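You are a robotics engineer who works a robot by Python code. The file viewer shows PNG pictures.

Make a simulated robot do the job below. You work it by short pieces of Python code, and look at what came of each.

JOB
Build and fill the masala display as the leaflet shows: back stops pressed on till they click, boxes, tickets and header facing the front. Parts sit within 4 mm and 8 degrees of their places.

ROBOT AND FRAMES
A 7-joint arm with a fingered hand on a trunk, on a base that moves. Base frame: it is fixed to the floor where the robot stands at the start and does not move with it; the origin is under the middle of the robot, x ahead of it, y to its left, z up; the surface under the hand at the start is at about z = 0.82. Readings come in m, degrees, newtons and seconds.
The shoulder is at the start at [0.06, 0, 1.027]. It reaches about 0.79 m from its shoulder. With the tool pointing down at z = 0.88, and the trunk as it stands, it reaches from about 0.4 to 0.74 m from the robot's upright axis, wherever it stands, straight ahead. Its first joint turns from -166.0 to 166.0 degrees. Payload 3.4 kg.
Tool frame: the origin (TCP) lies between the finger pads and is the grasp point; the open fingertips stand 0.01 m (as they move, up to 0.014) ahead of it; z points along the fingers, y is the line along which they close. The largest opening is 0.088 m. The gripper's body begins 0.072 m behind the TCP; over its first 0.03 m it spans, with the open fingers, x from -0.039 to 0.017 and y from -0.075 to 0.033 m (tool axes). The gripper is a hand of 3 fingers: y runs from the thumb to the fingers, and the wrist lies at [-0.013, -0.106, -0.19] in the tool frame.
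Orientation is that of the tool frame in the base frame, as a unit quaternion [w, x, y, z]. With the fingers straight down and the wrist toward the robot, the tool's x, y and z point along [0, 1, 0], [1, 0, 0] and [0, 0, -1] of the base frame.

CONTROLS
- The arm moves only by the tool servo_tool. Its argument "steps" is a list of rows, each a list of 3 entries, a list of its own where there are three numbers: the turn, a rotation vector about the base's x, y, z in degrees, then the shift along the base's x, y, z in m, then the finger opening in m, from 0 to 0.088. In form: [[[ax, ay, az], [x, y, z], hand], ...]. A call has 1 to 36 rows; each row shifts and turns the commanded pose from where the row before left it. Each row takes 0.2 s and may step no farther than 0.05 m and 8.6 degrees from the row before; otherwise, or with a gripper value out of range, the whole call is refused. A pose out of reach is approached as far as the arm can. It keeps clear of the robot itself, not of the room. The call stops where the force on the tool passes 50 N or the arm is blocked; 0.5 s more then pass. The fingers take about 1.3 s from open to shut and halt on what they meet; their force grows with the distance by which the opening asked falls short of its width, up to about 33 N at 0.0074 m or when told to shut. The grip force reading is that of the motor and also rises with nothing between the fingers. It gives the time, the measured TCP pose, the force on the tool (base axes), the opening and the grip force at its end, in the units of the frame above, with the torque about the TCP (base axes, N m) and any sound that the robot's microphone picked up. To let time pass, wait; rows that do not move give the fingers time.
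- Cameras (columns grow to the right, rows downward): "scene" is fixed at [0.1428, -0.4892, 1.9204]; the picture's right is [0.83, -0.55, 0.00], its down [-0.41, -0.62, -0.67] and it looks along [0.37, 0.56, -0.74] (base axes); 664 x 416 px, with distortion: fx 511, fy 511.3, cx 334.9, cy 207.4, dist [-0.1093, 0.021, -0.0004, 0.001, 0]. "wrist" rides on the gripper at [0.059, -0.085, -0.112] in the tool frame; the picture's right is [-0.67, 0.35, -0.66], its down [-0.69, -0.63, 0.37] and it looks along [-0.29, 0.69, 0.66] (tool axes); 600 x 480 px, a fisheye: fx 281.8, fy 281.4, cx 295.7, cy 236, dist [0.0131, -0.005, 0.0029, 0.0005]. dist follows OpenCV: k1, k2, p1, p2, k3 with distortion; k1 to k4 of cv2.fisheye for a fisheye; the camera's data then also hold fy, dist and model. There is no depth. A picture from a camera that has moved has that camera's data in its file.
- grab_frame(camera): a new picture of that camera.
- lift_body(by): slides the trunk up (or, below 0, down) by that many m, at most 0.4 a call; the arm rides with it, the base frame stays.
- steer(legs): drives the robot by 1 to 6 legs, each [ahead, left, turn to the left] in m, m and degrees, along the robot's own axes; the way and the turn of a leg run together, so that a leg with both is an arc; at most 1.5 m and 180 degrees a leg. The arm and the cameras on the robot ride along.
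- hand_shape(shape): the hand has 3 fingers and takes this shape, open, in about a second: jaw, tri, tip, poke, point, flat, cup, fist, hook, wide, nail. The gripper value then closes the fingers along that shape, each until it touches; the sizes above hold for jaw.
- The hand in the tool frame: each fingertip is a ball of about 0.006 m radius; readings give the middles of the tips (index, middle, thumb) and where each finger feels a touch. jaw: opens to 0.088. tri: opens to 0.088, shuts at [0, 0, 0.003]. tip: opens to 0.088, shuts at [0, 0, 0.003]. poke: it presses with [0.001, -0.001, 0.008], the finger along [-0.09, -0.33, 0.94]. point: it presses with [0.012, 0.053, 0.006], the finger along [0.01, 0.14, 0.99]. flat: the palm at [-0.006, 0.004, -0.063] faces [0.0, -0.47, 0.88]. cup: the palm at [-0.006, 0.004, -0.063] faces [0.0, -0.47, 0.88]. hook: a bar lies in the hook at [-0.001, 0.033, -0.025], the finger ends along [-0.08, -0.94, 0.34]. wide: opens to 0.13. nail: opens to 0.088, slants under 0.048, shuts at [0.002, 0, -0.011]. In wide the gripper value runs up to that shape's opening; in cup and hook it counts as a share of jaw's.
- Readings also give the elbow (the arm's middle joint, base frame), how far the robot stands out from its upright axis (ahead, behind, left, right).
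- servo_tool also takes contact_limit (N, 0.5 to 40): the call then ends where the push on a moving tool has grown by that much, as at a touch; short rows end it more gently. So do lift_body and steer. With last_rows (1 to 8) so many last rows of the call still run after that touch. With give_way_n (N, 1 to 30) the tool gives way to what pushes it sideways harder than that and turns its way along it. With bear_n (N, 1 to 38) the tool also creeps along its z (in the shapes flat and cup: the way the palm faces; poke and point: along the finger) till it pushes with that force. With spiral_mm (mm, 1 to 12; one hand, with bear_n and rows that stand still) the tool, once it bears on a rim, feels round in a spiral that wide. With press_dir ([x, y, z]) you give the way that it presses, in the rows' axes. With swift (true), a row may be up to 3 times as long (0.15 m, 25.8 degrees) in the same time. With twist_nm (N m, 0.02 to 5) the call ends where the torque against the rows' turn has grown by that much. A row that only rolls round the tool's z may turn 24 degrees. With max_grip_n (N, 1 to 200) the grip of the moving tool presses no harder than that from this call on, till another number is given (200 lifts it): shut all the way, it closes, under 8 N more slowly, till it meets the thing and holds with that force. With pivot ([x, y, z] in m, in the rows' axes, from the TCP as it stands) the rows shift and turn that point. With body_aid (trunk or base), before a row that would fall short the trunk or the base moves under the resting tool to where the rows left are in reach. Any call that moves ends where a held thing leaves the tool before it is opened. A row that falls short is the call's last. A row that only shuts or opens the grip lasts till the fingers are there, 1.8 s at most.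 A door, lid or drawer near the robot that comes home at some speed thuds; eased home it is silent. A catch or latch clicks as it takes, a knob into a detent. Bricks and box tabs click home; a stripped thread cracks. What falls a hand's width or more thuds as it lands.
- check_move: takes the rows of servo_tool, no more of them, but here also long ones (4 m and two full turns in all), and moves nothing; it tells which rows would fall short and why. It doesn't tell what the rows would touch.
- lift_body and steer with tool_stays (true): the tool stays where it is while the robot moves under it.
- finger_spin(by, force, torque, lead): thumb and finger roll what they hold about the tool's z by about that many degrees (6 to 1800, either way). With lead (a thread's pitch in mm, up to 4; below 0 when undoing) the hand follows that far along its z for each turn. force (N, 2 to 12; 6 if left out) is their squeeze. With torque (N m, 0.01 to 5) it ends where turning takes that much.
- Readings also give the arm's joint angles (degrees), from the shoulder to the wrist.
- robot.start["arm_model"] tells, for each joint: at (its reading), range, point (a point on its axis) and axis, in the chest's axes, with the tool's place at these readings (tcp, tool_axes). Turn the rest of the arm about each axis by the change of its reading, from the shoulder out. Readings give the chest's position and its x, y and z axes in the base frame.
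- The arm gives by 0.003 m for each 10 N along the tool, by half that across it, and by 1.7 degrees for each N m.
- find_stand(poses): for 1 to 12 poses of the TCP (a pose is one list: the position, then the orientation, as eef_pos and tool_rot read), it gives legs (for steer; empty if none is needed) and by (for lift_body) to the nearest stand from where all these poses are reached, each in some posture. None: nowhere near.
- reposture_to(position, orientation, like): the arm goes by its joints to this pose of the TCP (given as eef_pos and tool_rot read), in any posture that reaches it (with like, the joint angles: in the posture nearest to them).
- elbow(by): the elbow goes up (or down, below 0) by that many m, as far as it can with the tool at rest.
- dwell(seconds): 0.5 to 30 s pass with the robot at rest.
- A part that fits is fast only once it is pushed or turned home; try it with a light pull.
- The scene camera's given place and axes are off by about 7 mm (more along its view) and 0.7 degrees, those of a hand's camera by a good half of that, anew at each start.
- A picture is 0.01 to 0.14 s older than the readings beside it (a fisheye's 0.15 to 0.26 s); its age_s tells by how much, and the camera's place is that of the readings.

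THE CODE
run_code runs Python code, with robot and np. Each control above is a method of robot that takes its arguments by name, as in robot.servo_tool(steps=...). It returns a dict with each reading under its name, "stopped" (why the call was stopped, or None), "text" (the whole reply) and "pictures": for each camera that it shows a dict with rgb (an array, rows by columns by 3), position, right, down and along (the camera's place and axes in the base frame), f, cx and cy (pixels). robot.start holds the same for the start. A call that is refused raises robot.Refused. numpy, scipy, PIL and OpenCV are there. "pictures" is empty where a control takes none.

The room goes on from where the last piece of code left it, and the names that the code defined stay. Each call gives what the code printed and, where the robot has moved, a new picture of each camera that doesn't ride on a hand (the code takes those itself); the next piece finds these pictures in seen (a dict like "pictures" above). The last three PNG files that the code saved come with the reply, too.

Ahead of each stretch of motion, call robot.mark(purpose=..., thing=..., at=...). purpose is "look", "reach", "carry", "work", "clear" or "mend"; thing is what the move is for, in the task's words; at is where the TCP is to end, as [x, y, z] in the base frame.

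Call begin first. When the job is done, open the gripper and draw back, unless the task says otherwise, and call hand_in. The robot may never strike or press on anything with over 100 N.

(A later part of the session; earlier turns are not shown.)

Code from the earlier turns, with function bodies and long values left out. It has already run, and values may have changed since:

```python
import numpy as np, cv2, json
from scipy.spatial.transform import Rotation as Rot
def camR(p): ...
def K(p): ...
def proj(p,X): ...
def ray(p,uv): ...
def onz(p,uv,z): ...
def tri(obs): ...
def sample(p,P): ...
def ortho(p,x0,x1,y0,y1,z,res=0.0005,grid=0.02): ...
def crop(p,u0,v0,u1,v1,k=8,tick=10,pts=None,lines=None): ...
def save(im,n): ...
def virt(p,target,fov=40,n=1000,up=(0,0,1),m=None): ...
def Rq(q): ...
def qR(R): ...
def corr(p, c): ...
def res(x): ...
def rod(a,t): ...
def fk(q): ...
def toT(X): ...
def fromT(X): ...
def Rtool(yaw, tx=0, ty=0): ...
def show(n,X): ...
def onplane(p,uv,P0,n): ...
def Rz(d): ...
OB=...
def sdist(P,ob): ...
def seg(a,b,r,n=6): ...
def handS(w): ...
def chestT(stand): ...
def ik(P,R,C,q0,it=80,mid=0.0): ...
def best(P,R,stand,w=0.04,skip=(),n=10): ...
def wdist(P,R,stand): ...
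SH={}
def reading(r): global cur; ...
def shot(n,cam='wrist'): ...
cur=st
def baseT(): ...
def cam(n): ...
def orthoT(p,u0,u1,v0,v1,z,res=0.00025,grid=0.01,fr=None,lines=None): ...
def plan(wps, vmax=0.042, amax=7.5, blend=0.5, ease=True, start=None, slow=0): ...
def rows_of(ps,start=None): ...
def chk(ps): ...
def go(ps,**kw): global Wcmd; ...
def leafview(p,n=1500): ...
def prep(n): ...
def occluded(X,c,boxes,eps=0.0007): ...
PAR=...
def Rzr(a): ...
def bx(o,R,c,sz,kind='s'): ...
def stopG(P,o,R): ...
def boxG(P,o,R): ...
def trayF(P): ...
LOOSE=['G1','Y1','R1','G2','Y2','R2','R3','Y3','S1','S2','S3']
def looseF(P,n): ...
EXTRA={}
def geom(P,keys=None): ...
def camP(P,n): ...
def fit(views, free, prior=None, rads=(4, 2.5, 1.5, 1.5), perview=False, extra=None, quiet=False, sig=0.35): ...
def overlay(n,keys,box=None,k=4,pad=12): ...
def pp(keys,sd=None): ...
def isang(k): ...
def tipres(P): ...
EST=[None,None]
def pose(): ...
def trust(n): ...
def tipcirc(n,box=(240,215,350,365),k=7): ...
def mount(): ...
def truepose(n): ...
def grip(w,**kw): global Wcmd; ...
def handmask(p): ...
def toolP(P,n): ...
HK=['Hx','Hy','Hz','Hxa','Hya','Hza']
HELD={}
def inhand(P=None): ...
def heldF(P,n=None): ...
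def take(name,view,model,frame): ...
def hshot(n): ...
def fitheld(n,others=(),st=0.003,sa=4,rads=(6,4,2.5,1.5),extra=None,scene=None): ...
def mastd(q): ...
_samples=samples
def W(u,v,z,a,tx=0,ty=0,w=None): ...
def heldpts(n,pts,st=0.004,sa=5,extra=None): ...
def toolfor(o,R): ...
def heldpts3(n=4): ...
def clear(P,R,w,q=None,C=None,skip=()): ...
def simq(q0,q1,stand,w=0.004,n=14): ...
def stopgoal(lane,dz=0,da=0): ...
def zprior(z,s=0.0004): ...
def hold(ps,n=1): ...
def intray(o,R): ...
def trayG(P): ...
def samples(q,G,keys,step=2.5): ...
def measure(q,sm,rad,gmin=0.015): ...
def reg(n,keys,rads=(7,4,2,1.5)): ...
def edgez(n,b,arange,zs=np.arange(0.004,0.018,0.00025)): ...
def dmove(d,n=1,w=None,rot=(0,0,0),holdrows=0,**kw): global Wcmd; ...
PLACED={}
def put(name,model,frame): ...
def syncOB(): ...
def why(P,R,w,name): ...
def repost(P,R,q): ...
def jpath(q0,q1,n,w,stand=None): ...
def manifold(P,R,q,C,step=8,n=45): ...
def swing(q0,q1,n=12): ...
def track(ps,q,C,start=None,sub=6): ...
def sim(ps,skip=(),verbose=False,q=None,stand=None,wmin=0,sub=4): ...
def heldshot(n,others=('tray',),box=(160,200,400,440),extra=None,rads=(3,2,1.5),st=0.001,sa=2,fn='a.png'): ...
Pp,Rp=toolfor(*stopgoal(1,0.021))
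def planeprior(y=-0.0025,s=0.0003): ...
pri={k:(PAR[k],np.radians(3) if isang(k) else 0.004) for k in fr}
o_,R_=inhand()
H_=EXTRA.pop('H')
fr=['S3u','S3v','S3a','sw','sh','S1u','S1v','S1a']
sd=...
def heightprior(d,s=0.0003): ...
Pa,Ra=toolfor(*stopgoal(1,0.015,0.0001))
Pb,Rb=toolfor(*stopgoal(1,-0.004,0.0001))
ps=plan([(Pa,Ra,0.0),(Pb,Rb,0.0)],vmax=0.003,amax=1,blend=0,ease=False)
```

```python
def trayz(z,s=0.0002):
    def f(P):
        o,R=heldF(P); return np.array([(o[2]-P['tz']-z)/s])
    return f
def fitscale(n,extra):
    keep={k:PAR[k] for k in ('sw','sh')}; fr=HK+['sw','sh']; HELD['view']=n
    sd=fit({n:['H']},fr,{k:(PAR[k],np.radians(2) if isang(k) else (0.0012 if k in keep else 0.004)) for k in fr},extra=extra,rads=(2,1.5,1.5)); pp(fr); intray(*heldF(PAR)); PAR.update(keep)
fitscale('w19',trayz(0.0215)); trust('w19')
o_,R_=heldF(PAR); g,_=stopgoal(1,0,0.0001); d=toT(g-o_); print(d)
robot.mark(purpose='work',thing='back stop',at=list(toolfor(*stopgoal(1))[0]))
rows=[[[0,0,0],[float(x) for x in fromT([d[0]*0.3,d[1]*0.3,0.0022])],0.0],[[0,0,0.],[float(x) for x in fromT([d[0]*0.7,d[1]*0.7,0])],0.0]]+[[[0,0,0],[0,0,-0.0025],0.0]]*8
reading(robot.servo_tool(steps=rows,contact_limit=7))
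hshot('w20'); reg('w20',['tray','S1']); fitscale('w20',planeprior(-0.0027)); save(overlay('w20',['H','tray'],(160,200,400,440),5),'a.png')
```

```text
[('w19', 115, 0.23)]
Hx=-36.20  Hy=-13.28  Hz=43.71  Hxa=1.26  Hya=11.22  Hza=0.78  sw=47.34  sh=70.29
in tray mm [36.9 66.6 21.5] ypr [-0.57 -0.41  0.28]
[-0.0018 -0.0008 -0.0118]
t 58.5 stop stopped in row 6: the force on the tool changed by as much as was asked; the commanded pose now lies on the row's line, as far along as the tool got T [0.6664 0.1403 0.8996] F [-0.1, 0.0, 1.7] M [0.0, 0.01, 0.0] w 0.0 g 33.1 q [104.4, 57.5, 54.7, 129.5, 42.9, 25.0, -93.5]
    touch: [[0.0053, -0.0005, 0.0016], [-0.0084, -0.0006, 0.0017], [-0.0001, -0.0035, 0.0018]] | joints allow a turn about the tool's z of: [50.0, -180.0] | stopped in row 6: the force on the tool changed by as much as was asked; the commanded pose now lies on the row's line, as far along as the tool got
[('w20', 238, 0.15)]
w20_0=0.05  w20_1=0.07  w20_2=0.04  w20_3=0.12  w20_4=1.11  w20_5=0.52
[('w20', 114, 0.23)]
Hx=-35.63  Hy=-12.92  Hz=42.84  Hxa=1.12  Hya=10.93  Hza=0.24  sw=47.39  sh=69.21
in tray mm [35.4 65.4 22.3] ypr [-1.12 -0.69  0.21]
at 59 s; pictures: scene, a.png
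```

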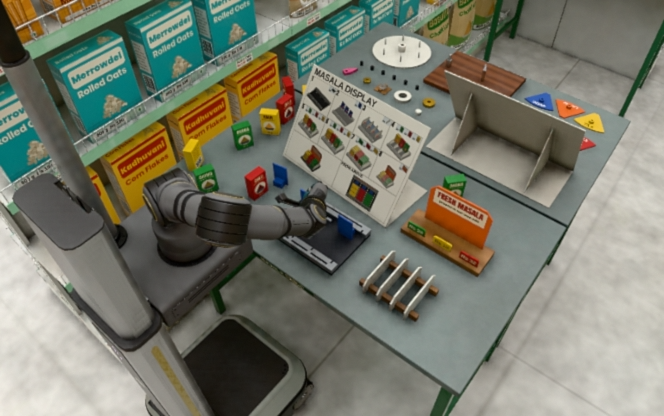

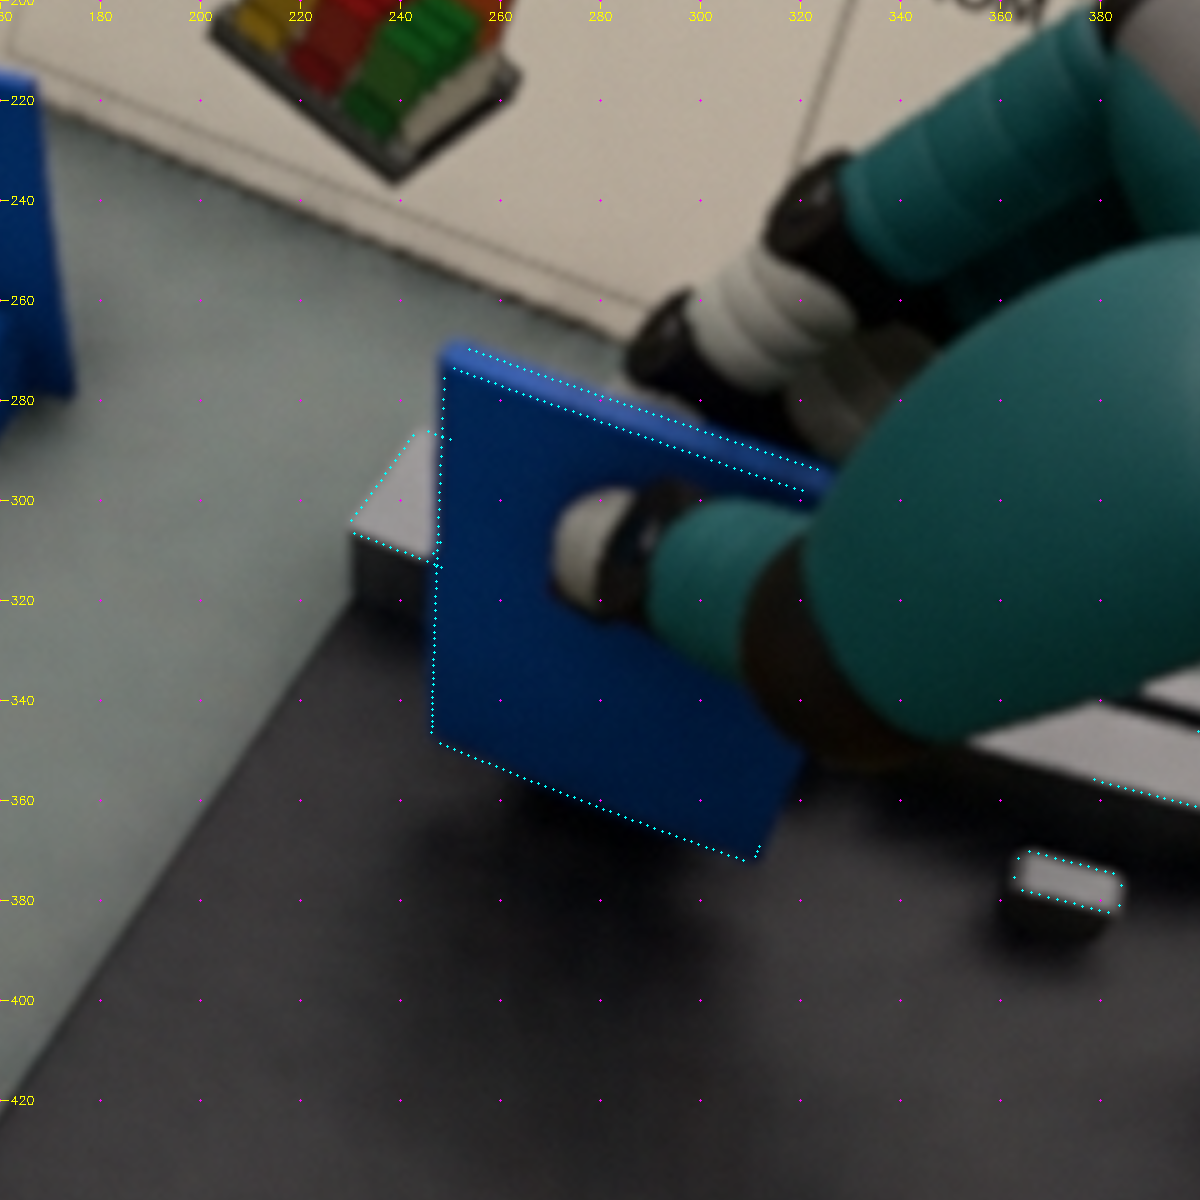

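```python
_trayG=trayG
def trayG(P):
    o,R=trayF(P); return _trayG(P)+[bx(o,R,(0,0,P['Tf']-0.0001),(0.118,P['Tw'],0.0002),'f')+(-1,)]
_samples0=_samples
def _samples(q,G,keys,step=2.5):
    G2={n:[(b[:3]+('p',)) if b[3]=='f' else b for b in G[n]] for n in G}
    return [s for s in _samples0(q,G2,keys,step) if not (G[s[0]][s[1]][3]=='f' and s[5][0]==1)]
def samples(q,G,keys,step=2.5):
    sm=_samples(q,G,keys,step)
    for s in sm:
        b=G[s[0]][s[1]]; c,R,h,kind=b[:4]; ax,a1,s1,a2,s2=s[5]; cl=(q['position']-c)@R
        s.append(bool(kind in 'pf' or not (cl[a1]*s1>h[a1] and cl[a2]*s2>h[a2])))
        pol=b[4] if len(b)>4 and s[6] else 0
        if pol:
            X=c+(s[2]*h)@R.T; inn=proj(q,X+(c-X-np.outer((c-X)@R[:,ax],R[:,ax]))*0.05)-s[3]; pol=pol*np.sign((inn*s[4]).sum(1).mean())
        s.append(pol)
    return sm
def alongray(n,z):
    o,R=heldF(PAR); c=camP(PAR,n)['position']; X=c+(o-c)*(PAR['tz']+z-c[2])/(o[2]-c[2]); intray(X,R)
keepH=dict(HELD); keepP={k:PAR[k] for k in HK}
for n in ('w19','w20'):
    reg(n,['tray','S1','R1'],rads=(2,2,1.5,1.5)); fitheld(n,rads=(2,1.5,1.5),st=0.004); alongray(n,0.0215); alongray(n,0.0225)
save(overlay('w20',['H','tray','S1','R1'],(0,120,600,480),2),'a.png')
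keepP={k:PAR[k] for k in HK}
# reference: the first stop when seated
EXp1=EXTRA.pop('p1'); HELD['R0']=np.array([[0,1,0],[1,0,0],[0,0,-1.]])
for n in ('w11','w12'):
    PAR.update(zip(HK,[0.002,-0.007,0.03,0.005,0.14,0.058])); HELD['view']=n; reg(n,['tray'],rads=(2,2,1.5,1.5)); fitheld(n,rads=(2,1.5,1.5),st=0.004); alongray(n,0.00975)
HELD.update(keepH); PAR.update(keepP); EXTRA['p1']=EXp1
save(np.hstack([crop(SH['w11'],150,195,210,255,12),crop(SH['w20'],345,350,405,410,12)]),'b.png')
```

```text
[('w19', 481, 0.19)]
w19_0=0.05  w19_1=0.06  w19_2=0.02  w19_3=0.71  w19_4=1.93  w19_5=0.43
[('w19', 116, 0.19)]
Hx=-33.18(0.54)  Hy=-15.30(0.39)  Hz=38.81(0.96)  Hxa=1.60(0.41)  Hya=10.60(0.41)  Hza=1.01(0.44)
held origin T [0.6638 0.1419 0.8477] rot(T) [-0.31 -1.    0.56]
in tray mm [37.  66.4 21.5] ypr [-0.32 -1.    0.56]
in tray mm [36.4 66.3 22.5] ypr [-0.32 -1.    0.56]
[('w20', 482, 0.2)]
w20_0=0.00  w20_1=0.10  w20_2=0.04  w20_3=0.15  w20_4=1.00  w20_5=0.56
[('w20', 116, 0.18)]
Hx=-32.85(0.57)  Hy=-14.85(0.42)  Hz=38.26(1.02)  Hxa=1.79(0.42)  Hya=9.57(0.42)  Hza=0.80(0.44)
held origin T [0.6625 0.1407 0.8481] rot(T) [-0.48 -2.    0.77]
in tray mm [36.  65.2 21.5] ypr [-0.49 -2.    0.77]
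in tray mm [35.3 65.1 22.5] ypr [-0.49 -2.    0.77]
[('w11', 621, 0.08)]
w11_0=0.01  w11_1=-0.13  w11_2=0.05  w11_3=-0.20  w11_4=1.30  w11_5=-0.66
[('w11', 115, 0.2)]
Hx=3.18(0.32)  Hy=-8.51(0.52)  Hz=27.02(0.98)  Hxa=0.13(0.25)  Hya=6.36(0.54)  Hza=2.77(0.46)
held origin T [0.6621 0.0122 0.8356] rot(T) [-0.66 -1.38 -0.24]
in tray mm [ 35.3 -66.5   9.8] ypr [-0.67 -1.38 -0.24]
[('w12', 508, 0.08)]
w12_0=0.09  w12_1=-0.07  w12_2=-0.00  w12_3=0.83  w12_4=1.44  w12_5=-0.85
[('w12', 121, 0.24)]
Hx=2.64(0.34)  Hy=-8.23(0.47)  Hz=27.59(0.90)  Hxa=0.14(0.22)  Hya=6.50(0.50)  Hza=2.72(0.46)
held origin T [0.662  0.0121 0.8355] rot(T) [-0.82 -1.28 -0.27]
in tray mm [ 35.2 -66.6   9.8] ypr [-0.83 -1.28 -0.27]
at 59 s; pictures: a.png, b.png
```

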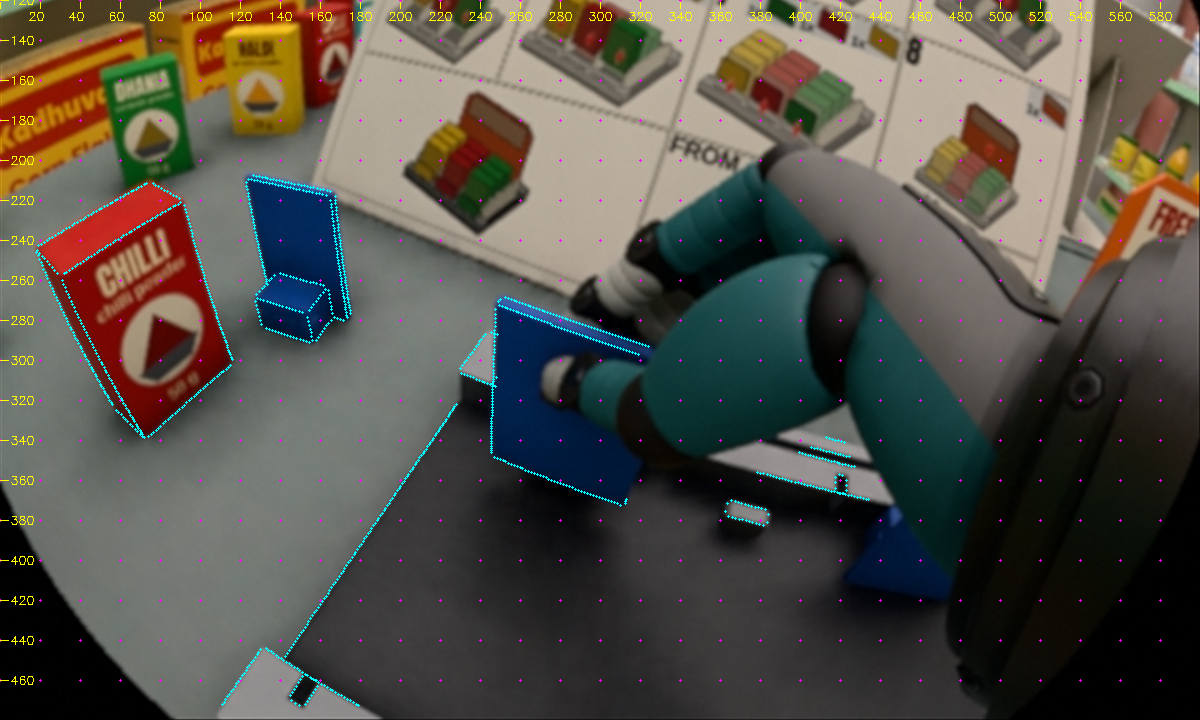

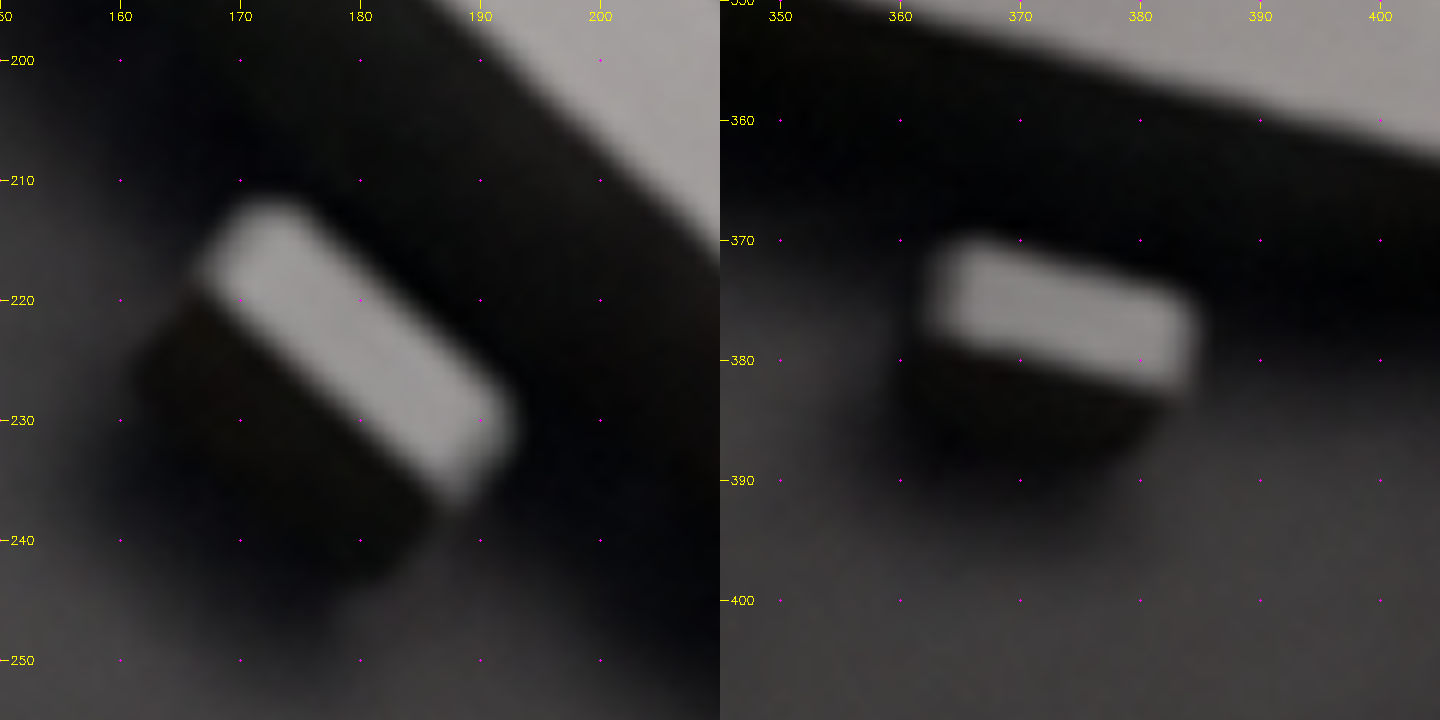

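```python
robot.mark(purpose='work',thing='back stop',at=list(toolfor(*stopgoal(1))[0]))
zc=cur['eef_pos'][2]
rows=[[[0,0,0],[0,0,0.003],0.0],[[0,0,0.],[float(x) for x in fromT([-0.0007,0.0004,0])],0.0],[[0,0,0],[0,0,0],0.0]]
reading(robot.servo_tool(steps=rows))
hshot('w21'); reg('w21',['tray','S1','R1'],rads=(4,2,1.5,1.5)); fitheld('w21',rads=(2,1.5,1.5),st=0.004)
dz=truepose('w21')[0][2]-truepose('w20')[0][2]; print(dz); alongray('w21',0.0215+dz-0.0003)
```

```text
t 59.6 stop None T [0.6647 0.1419 0.9025] F [-0.2, 0.8, 0.8] M [0.01, -0.02, 0.03] w 0.0 g 33.6 q [104.7, 57.0, 55.1, 129.9, 43.0, 25.0, -93.3]
    touch: [[0.005, 0.0003, 0.002], [-0.0091, -0.0019, 0.0025], [-0.0005, -0.0033, 0.0012]] | joints allow a turn about the tool's z of: [50.0, -180.0]
[('w21', 482, 0.19)]
w21_0=0.04  w21_1=0.10  w21_2=0.04  w21_3=-0.01  w21_4=0.64  w21_5=1.20
[('w21', 116, 0.16)]
Hx=-33.91(0.59)  Hy=-15.00(0.41)  Hz=37.88(0.99)  Hxa=0.71(0.47)  Hya=9.73(0.42)  Hza=0.50(0.47)
held origin T [0.6625 0.1403 0.8501] rot(T) [-0.87 -1.8  -0.34]
0.00239776637693212
in tray mm [35.9 64.8 23.6] ypr [-0.88 -1.8  -0.34]
at 60 s; pictures: scene
```

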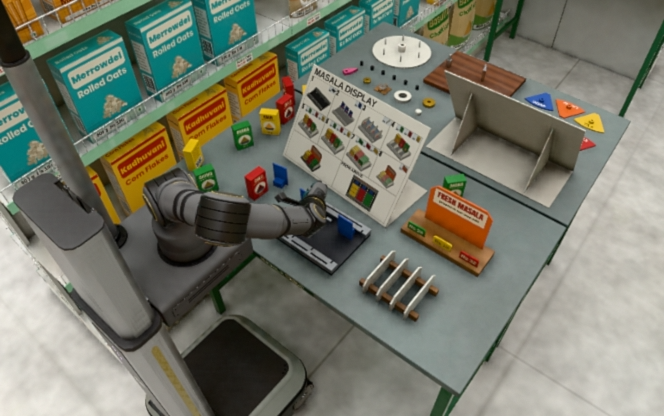

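```python
robot.mark(purpose='work',thing='back stop',at=list(toolfor(*stopgoal(1))[0]))
rows=[[[0,0,0.3],[float(x) for x in fromT([-0.0011,0.0009,0])],0.0],[[0,0,0],[0,0,-0.0005],0.0]]+[[[0,0,0],[0,0,-0.0024],0.0]]*8
reading(robot.servo_tool(steps=rows,contact_limit=7))
hshot('w22'); reg('w22',['tray','S1','R1'],rads=(4,2,1.5,1.5)); fitheld('w22',rads=(3,2,1.5,1.5),st=0.004)
dz=truepose('w22')[0][2]-truepose('w20')[0][2]; print(dz); alongray('w22',0.0215+dz)
```

```text
t 62.2 stop stopped in row 10: the force on the tool changed by as much as was asked; the commanded pose now lies on the row's line, as far along as the tool got T [0.666  0.1429 0.8887] F [0.9, -1.8, 0.9] M [-0.01, -0.05, 0.03] w 0.0 g 32.9 q [104.0, 59.8, 53.6, 129.1, 42.2, 23.8, -94.9]
    touch: [[0.0047, 0.0008, 0.0021], [-0.0093, -0.0007, 0.0019], [-0.0003, -0.0041, 0.0008]] | joints allow a turn about the tool's z of: [50.0, -180.0] | heard: snap | stopped in row 10: the force on the tool changed by as much as was asked; the commanded pose now lies on the row's line, as far along as the tool got
[('w22', 468, 0.23)]
w22_0=-0.03  w22_1=0.12  w22_2=0.14  w22_3=-0.44  w22_4=1.05  w22_5=0.37
[('w22', 117, 0.17)]
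Hx=-32.90(0.52)  Hy=-14.89(0.40)  Hz=38.42(0.95)  Hxa=1.64(0.39)  Hya=10.31(0.42)  Hza=-0.11(0.44)
held origin T [0.6613 0.1418 0.837 ] rot(T) [-1.39 -1.22  0.68]
-0.010933875641070512
in tray mm [34.7 66.2 10.6] ypr [-1.41 -1.22  0.68]
at 62 s; pictures: scene
```

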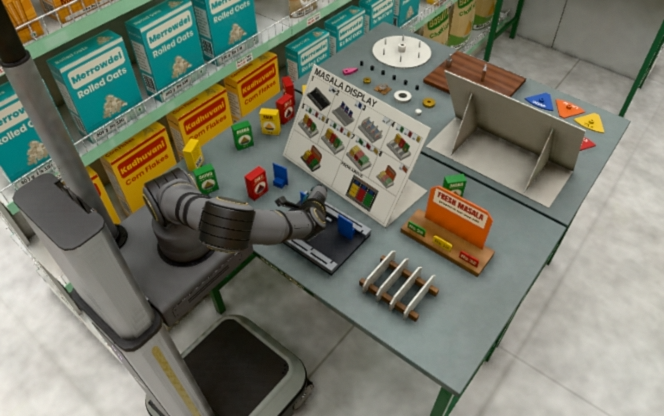

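```python
robot.mark(purpose='work',thing='back stop',at=list(cur['eef_pos']))
dmove([0,0,-0.005],3,holdrows=2,contact_limit=14); dmove([0,0,0.0074],3,holdrows=2)
hshot('w23'); reg('w23',['tray','S1','R1'],rads=(4,2,1.5,1.5)); trust('w23')
put('p3',stopG,stopgoal(1))
P0,R0=pose(); Wcmd=0.034; o,RS=looseF(PAR,'S1'); a1=np.degrees(PAR['S1a']); Pg=o+[0,0,0.0325]
for s in (1,-1):
  for tx in (0,7):
    ps=plan([(P0+[0,0,0.05],R0,0.034),W(0.685,0.18,0.965,s*60,0,20),W(0.70,0.24,0.965,s*125,0,0),(Pg+[0,0,0.065],Rtool(a1,tx),0.034),(Pg,Rtool(a1,tx),0.034)]); print(s,tx); q=sim(ps,skip=('S1',))
```

```text
t 63.4 stop None T [0.6656 0.1435 0.8889] F [3.7, -1.7, 12.3] M [0.0, 0.0, 0.02] w 0.0001 g 33.3 q [103.9, 60.3, 53.3, 128.8, 42.0, 23.9, -95.1]
    mean force: [3.99, -1.67, 11.89] | touch: [[0.0047, 0.0004, 0.0022], [-0.0085, -0.0018, 0.0019], [0.0, -0.0032, 0.001]] | joints allow a turn about the tool's z of: [50.0, -180.0]
t 64.6 stop None T [0.6654 0.1419 0.8901] F [3.0, -1.9, -5.4] M [0.03, 0.02, 0.01] w 0.0001 g 33.2 q [103.9, 59.5, 53.6, 129.1, 41.9, 24.2, -94.6]
    mean force: [3.1, -1.79, -4.79] | touch: [[0.0049, 0.0008, 0.002], [-0.0088, -0.0005, 0.0022], [-0.0001, -0.0036, 0.0006]] | joints allow a turn about the tool's z of: [50.0, -180.0]
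[('w23', 467, 0.25)]
w23_0=0.10  w23_1=0.08  w23_2=-0.36  w23_3=2.14  w23_4=0.37  w23_5=0.49
1 0
sim rows 31 err 0.0002 q [  25.   71.   55.   80.  -43.   94. -152.] mast 0.114 lim j4 15 dq 7 min|q6| 24 min|q2| 40 clear [(0.006, 'R1'), (0.013, 'p3'), (0.023, 'table'), (0.031, 'leaf')]
1 7
sim rows 31 err 0.0002 q [  20.   75.   54.   71.  -42.  102. -154.] mast 0.114 lim j6 8 dq 7 min|q6| 24 min|q2| 40 clear [(0.005, 'leaf'), (0.009, 'R1'), (0.013, 'p3'), (0.021, 'table')]
-1 0
sim rows 28 err 0.0271 q [ 23.  68.  51.  80. 141. -92.  26.] mast 0.114 lim j4 1 dq 13 min|q6| 1 min|q2| 30 clear [(0.006, 'R1'), (0.013, 'p3'), (0.023, 'table'), (0.031, 'leaf')]
-1 7
sim rows 28 err 0.0271 q [  18.   73.   49.   71.  143. -101.   23.] mast 0.114 lim j4 1 dq 13 min|q6| 1 min|q2| 30 clear [(0.005, 'leaf'), (0.009, 'R1'), (0.013, 'p3'), (0.021, 'table')]
at 65 s; pictures: scene
```

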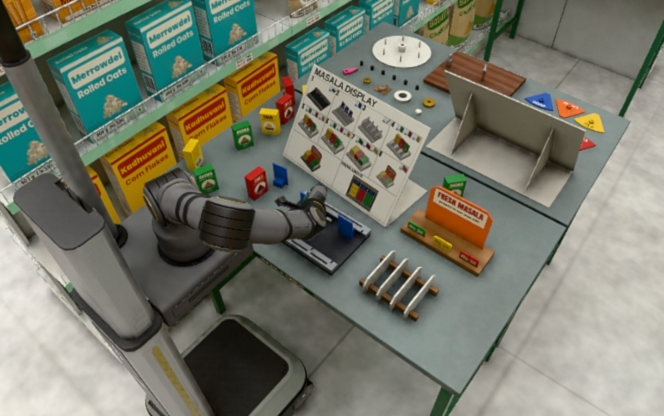

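```python
Rg=Rtool(a1); Pg=o+[0,0,0.0325]+Rg[:,0]*0.003
EST[0]=None; P0,R0=pose()
ps=[(P0,R0,0.034)]+hold(plan([(P0+[0,0,0.05],R0,0.034),W(0.685,0.18,0.965,60,0,20),W(0.70,0.24,0.965,125,0,0),(Pg+[0,0,0.075]+fromT([0,-0.01,0]),Rtool(175),0.034),(Pg+[0,0,0.06],Rg,0.03)],slow=1)); sim(ps); print(len(ps))
robot.mark(purpose='clear',thing='back stop',at=list(P0+[0,0,0.05]))
go(ps[:1]); robot.mark(purpose='reach',thing='back stop',at=list(Pg))
go(ps[1:]); shot('w24'); shot('s24','scene')
reg('w24',['S1','R1','G1','Y1']); P,R=truepose('w24'); print('TCP in stop frame',(P-o)@RS*1000)
save(overlay('w24',['S1','R1','G1','tray','Y1','p1','p3'],(0,0,600,480),2),'a.png'); save(overlay('s24',['tray','p1','p3'],(255,175,385,285),9),'b.png')
```

```text
sim rows 32 err 0.0002 q [  27.   64.   59.   82.  -39.   99. -152.] mast 0.114 lim j6 16 dq 7 min|q6| 24 min|q2| 40 clear [(0.013, 'p3'), (0.021, 'R1'), (0.021, 'S1'), (0.032, 'railB')]
32
t 67.4 stop None T [0.6648 0.1417 0.8898] F [-0.2, 0.7, 0.6] M [0.0, -0.01, -0.02] w 0.0341 g 0.0 q [103.8, 59.6, 53.3, 128.8, 41.8, 24.4, -94.6]
    mean force: [1.09, 0.0, -0.06] | joints allow a turn about the tool's z of: [50.0, -180.0]
   off aim mm [-0.6 -0.2 -0.3] deg [ 0.18 -0.09  0.18]
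t 74.5 stop None T [0.7113 0.2861 0.9151] F [-0.1, 0.3, 0.5] M [-0.02, -0.02, 0.0] w 0.0298 g 0.0 q [26.8, 63.1, 57.8, 81.4, -37.9, 98.9, -152.8]
    joints allow a turn about the tool's z of: [360.0, -40.0]
   off aim mm [-0.5  0.5  1.7] deg [ 0.08 -0.09 -0.49]
[('w24', 171, 0.24)]
w24_0=-0.16  w24_1=-0.05  w24_2=0.25  w24_3=-0.04  w24_4=-0.52  w24_5=-0.65
TCP in stop frame [ 0.5107  1.0139 94.6203]
at 75 s; pictures: scene, a.png, b.png
```

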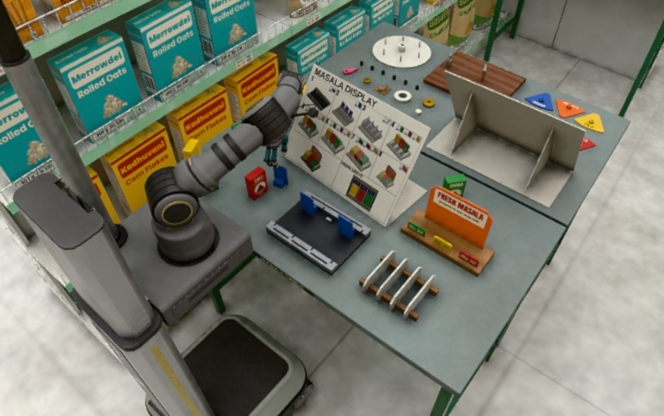

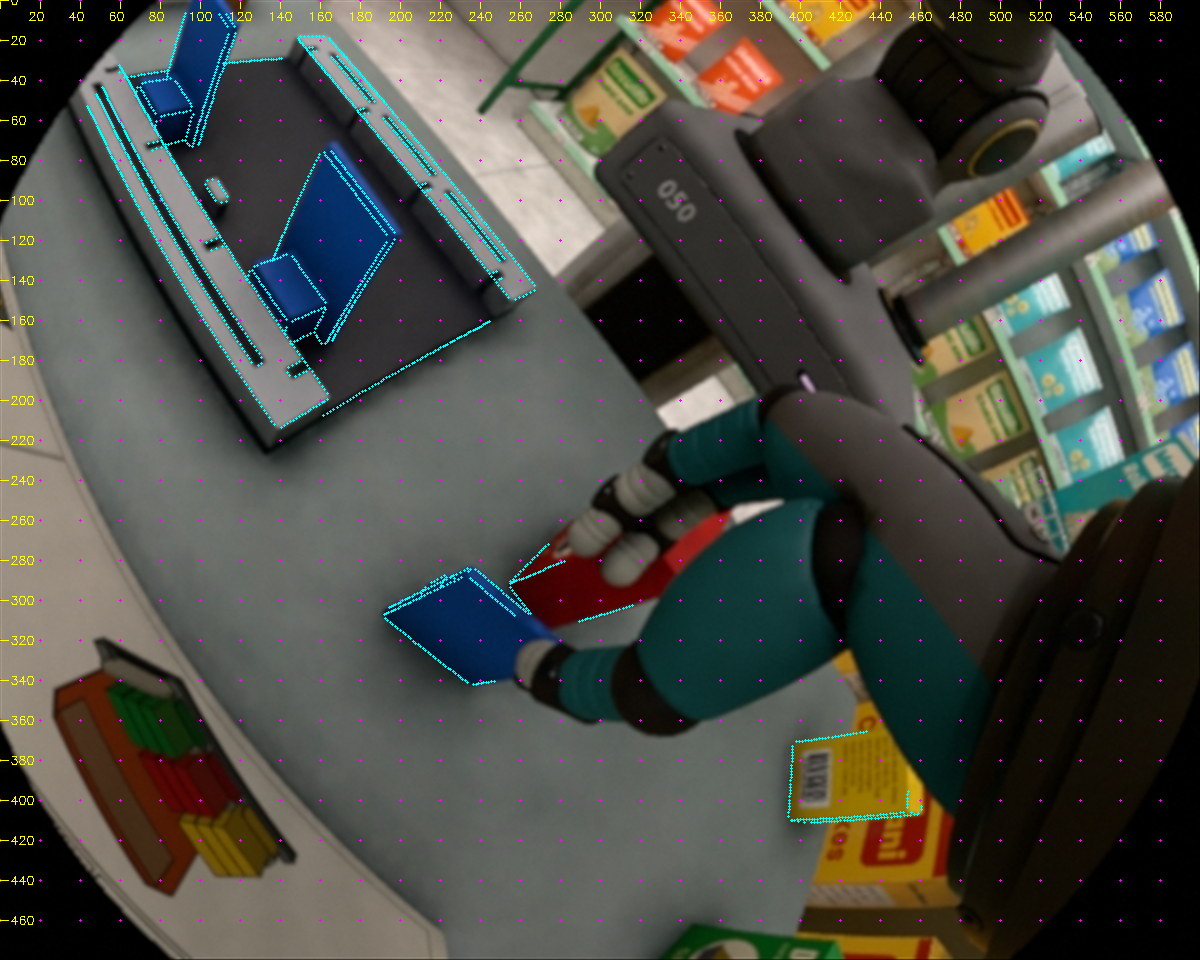

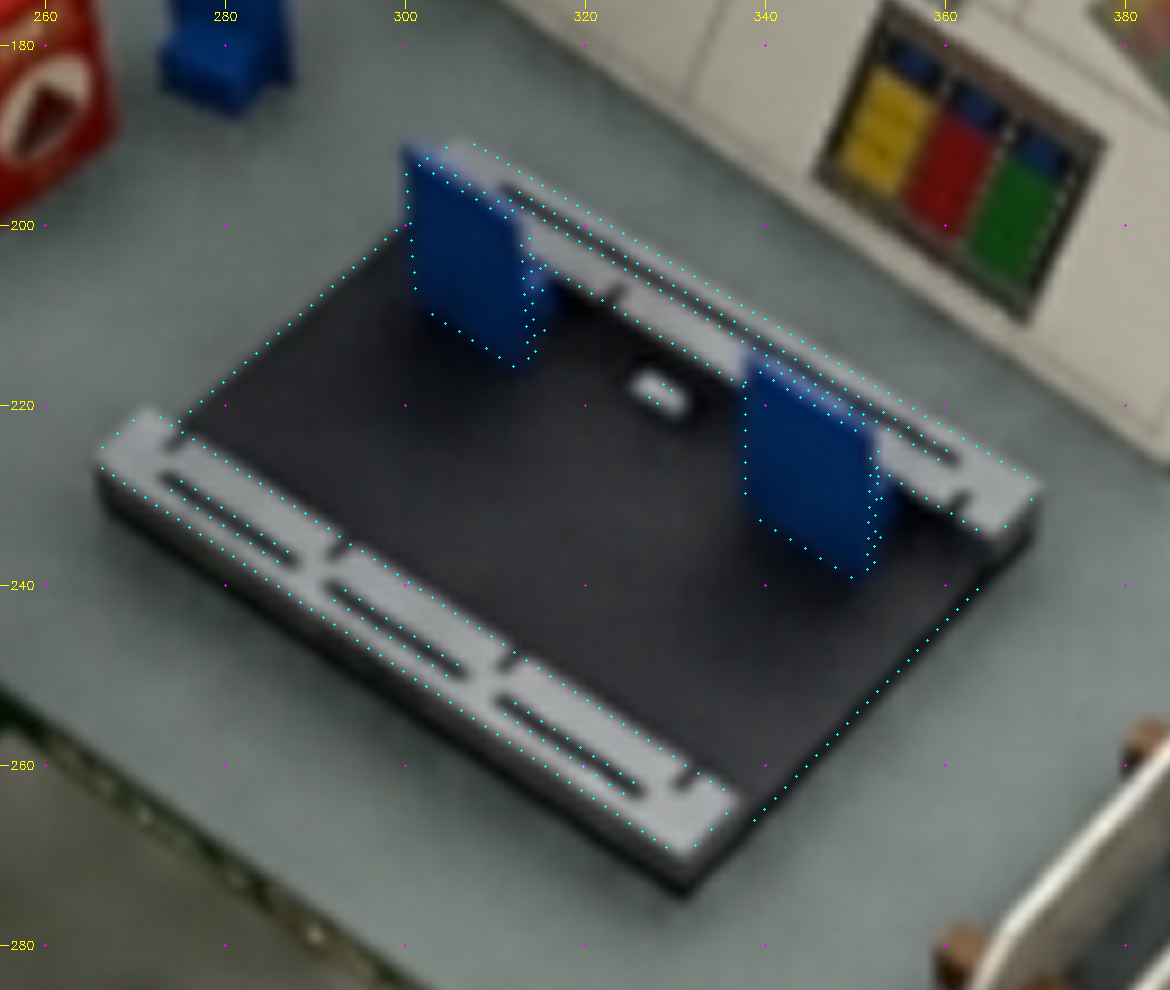

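```python
def partF(P,n):
    o,R=trayF(P); return o+R@np.array([P[n+'x'],P[n+'y'],P[n+'z']]),R@Rot.from_euler('ZYX',[P[n+'Za'],P[n+'Ya'],P[n+'Xa']]).as_matrix()
PK=['x','y','z','Za','Ya','Xa']
def put(name,model,frame):
    o,R=trayF(PAR); x=(frame[0]-o)@R; e=Rot.from_matrix(R.T@frame[1]).as_euler('ZYX')
    PAR.update(zip([name+k for k in PK],list(x)+list(e))); PLACED[name]=model
    EXTRA[name]=(lambda P,m=model,n=name: m(P,*partF(P,n))); EXTRA.pop('H',None); OB[name]=model(PAR,*frame)[0][:3]
put('p1',stopG,stopgoal(-1)); put('p3',stopG,stopgoal(1))
reg('w24',['tray','S1','R1','Y1'])
fr=[n+k for n in ('p1','p3') for k in PK]+['sh','sw']
sd=fit({'w24':['p1','p3','tray','S1'],'w13':['p1','tray'][:0]+['S1'][:0]+['p1'][:0]+['Y3','R2','Y2']},fr,{k:(PAR[k],np.radians(1.5) if isang(k) else 0.003) for k in fr},rads=(5,3,2,1.5),perview=True); pp(fr,sd)
save(overlay('w24',['p1','p3','tray'],(50,0,230,200),6),'a.png')
```

```text
[('w24', 746, 0.15)]
w24_0=-0.08  w24_1=-0.01  w24_2=0.20  w24_3=-0.00  w24_4=-0.71  w24_5=-0.90
[('w24', 854, 0.14), ('w13', 408, 0.21)]
p1x=34.20(1.00)  p1y=-65.51(1.73)  p1z=11.64(1.34)  p1Za=-1.46(0.50)  p1Ya=-0.27(0.59)  p1Xa=0.43(0.76)  p3x=34.67(0.57)  p3y=66.60(0.48)  p3z=12.52(0.82)  p3Za=-2.47(0.44)  p3Ya=-0.24(0.47)  p3Xa=0.13(0.39)  sh=69.03(0.28)  sw=46.56(0.26)
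at 75 s; pictures: a.png
```

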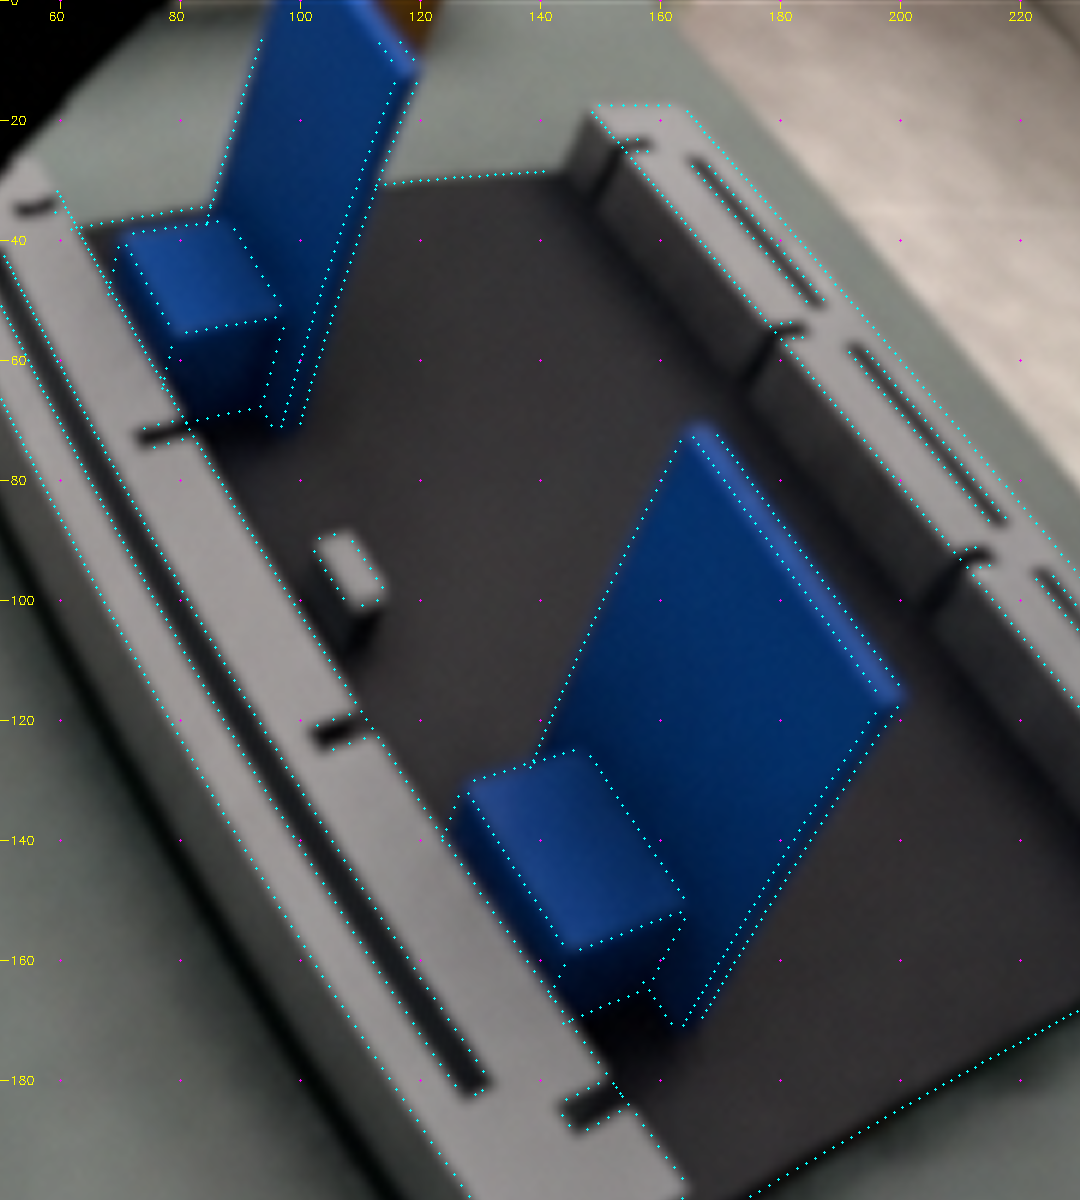

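```python
PAR['sw'],PAR['sh']=0.04605,0.0687
for n in ('p1','p3'): PAR[n+'z']=0.0105; PAR[n+'x']=0.035
trust('w24'); Pg=o+[0,0,0.0325]+Rg[:,0]*0.003-Rg[:,1]*0.0005
ps=plan([(Pg+[0,0,0.05],Rg,0.03),(Pg,Rg,0.03)],vmax=0.008,blend=0,ease=False); sim(ps,skip=('S1',))
robot.mark(purpose='reach',thing='back stop',at=list(Pg))
go(hold(ps),contact_limit=2.5)
if cur['stopped'] is None:
    shot('w25'); reg('w25',['tray','R1','p3'],rads=(5,3,2,1.5)); P,R=truepose('w25'); d=(P-o)@RS*1000; print('TCP in stop frame',d)
    save(overlay('w25',['S1','R1','tray'],(100,100,420,420),3),'b.png')
    if abs(d[0])<4:
        grip(0.0); hshot('w26'); reg('w26',['tray','R1','p3'],rads=(5,3,2,1.5))
        take('S1','w26',stopG,looseF(PAR,'S1')); pp(HK)
        save(overlay('w26',['H'],(200,220,360,350),7),'a.png')
```

```text
sim rows 8 err 0.0 q [  24.   70.   54.   80.  -42.   93. -153.] mast 0.114 lim j6 17 dq 1 min|q6| 93 min|q2| 64 clear [(0.009, 'R1'), (0.023, 'table'), (0.03, 'leaf')]
t 77.4 stop None T [0.7115 0.2844 0.8515] F [-0.2, 0.5, -0.1] M [0.01, 0.02, 0.04] w 0.0298 g 0.0 q [24.3, 71.2, 54.1, 78.8, -43.1, 94.3, -153.4]
    joints allow a turn about the tool's z of: [360.0, -40.0]
   off aim mm [-0.8 -1.2 -1.9] deg [-0.14  0.33  0.12]
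[('w25', 455, 0.18)]
w25_0=-0.04  w25_1=0.16  w25_2=0.16  w25_3=-0.21  w25_4=-0.95  w25_5=1.00
TCP in stop frame [ 0.2771  3.4342 32.5665]
t 79.2 stop None T [0.7115 0.2844 0.8515] F [0.4, 0.2, 0.1] M [-0.01, 0.0, 0.01] w 0.0013 g 32.8 q [24.4, 71.2, 54.1, 78.8, -43.1, 94.3, -153.4]
    mean force: [0.22, -0.07, 0.09] | touch: [[0.0071, -0.0023, 0.0029], [-0.0099, 0.0038, 0.0039], [0.0008, -0.0039, 0.0019]] | joints allow a turn about the tool's z of: [360.0, -40.0]
[('w26', 442, 0.17)]
w26_0=0.11  w26_1=0.10  w26_2=0.09  w26_3=-0.13  w26_4=-1.16  w26_5=0.24
Hx=-3.66  Hy=-0.57  Hz=31.80  Hxa=0.00  Hya=0.00  Hza=0.00
at 79 s; pictures: scene, b.png, a.png
```

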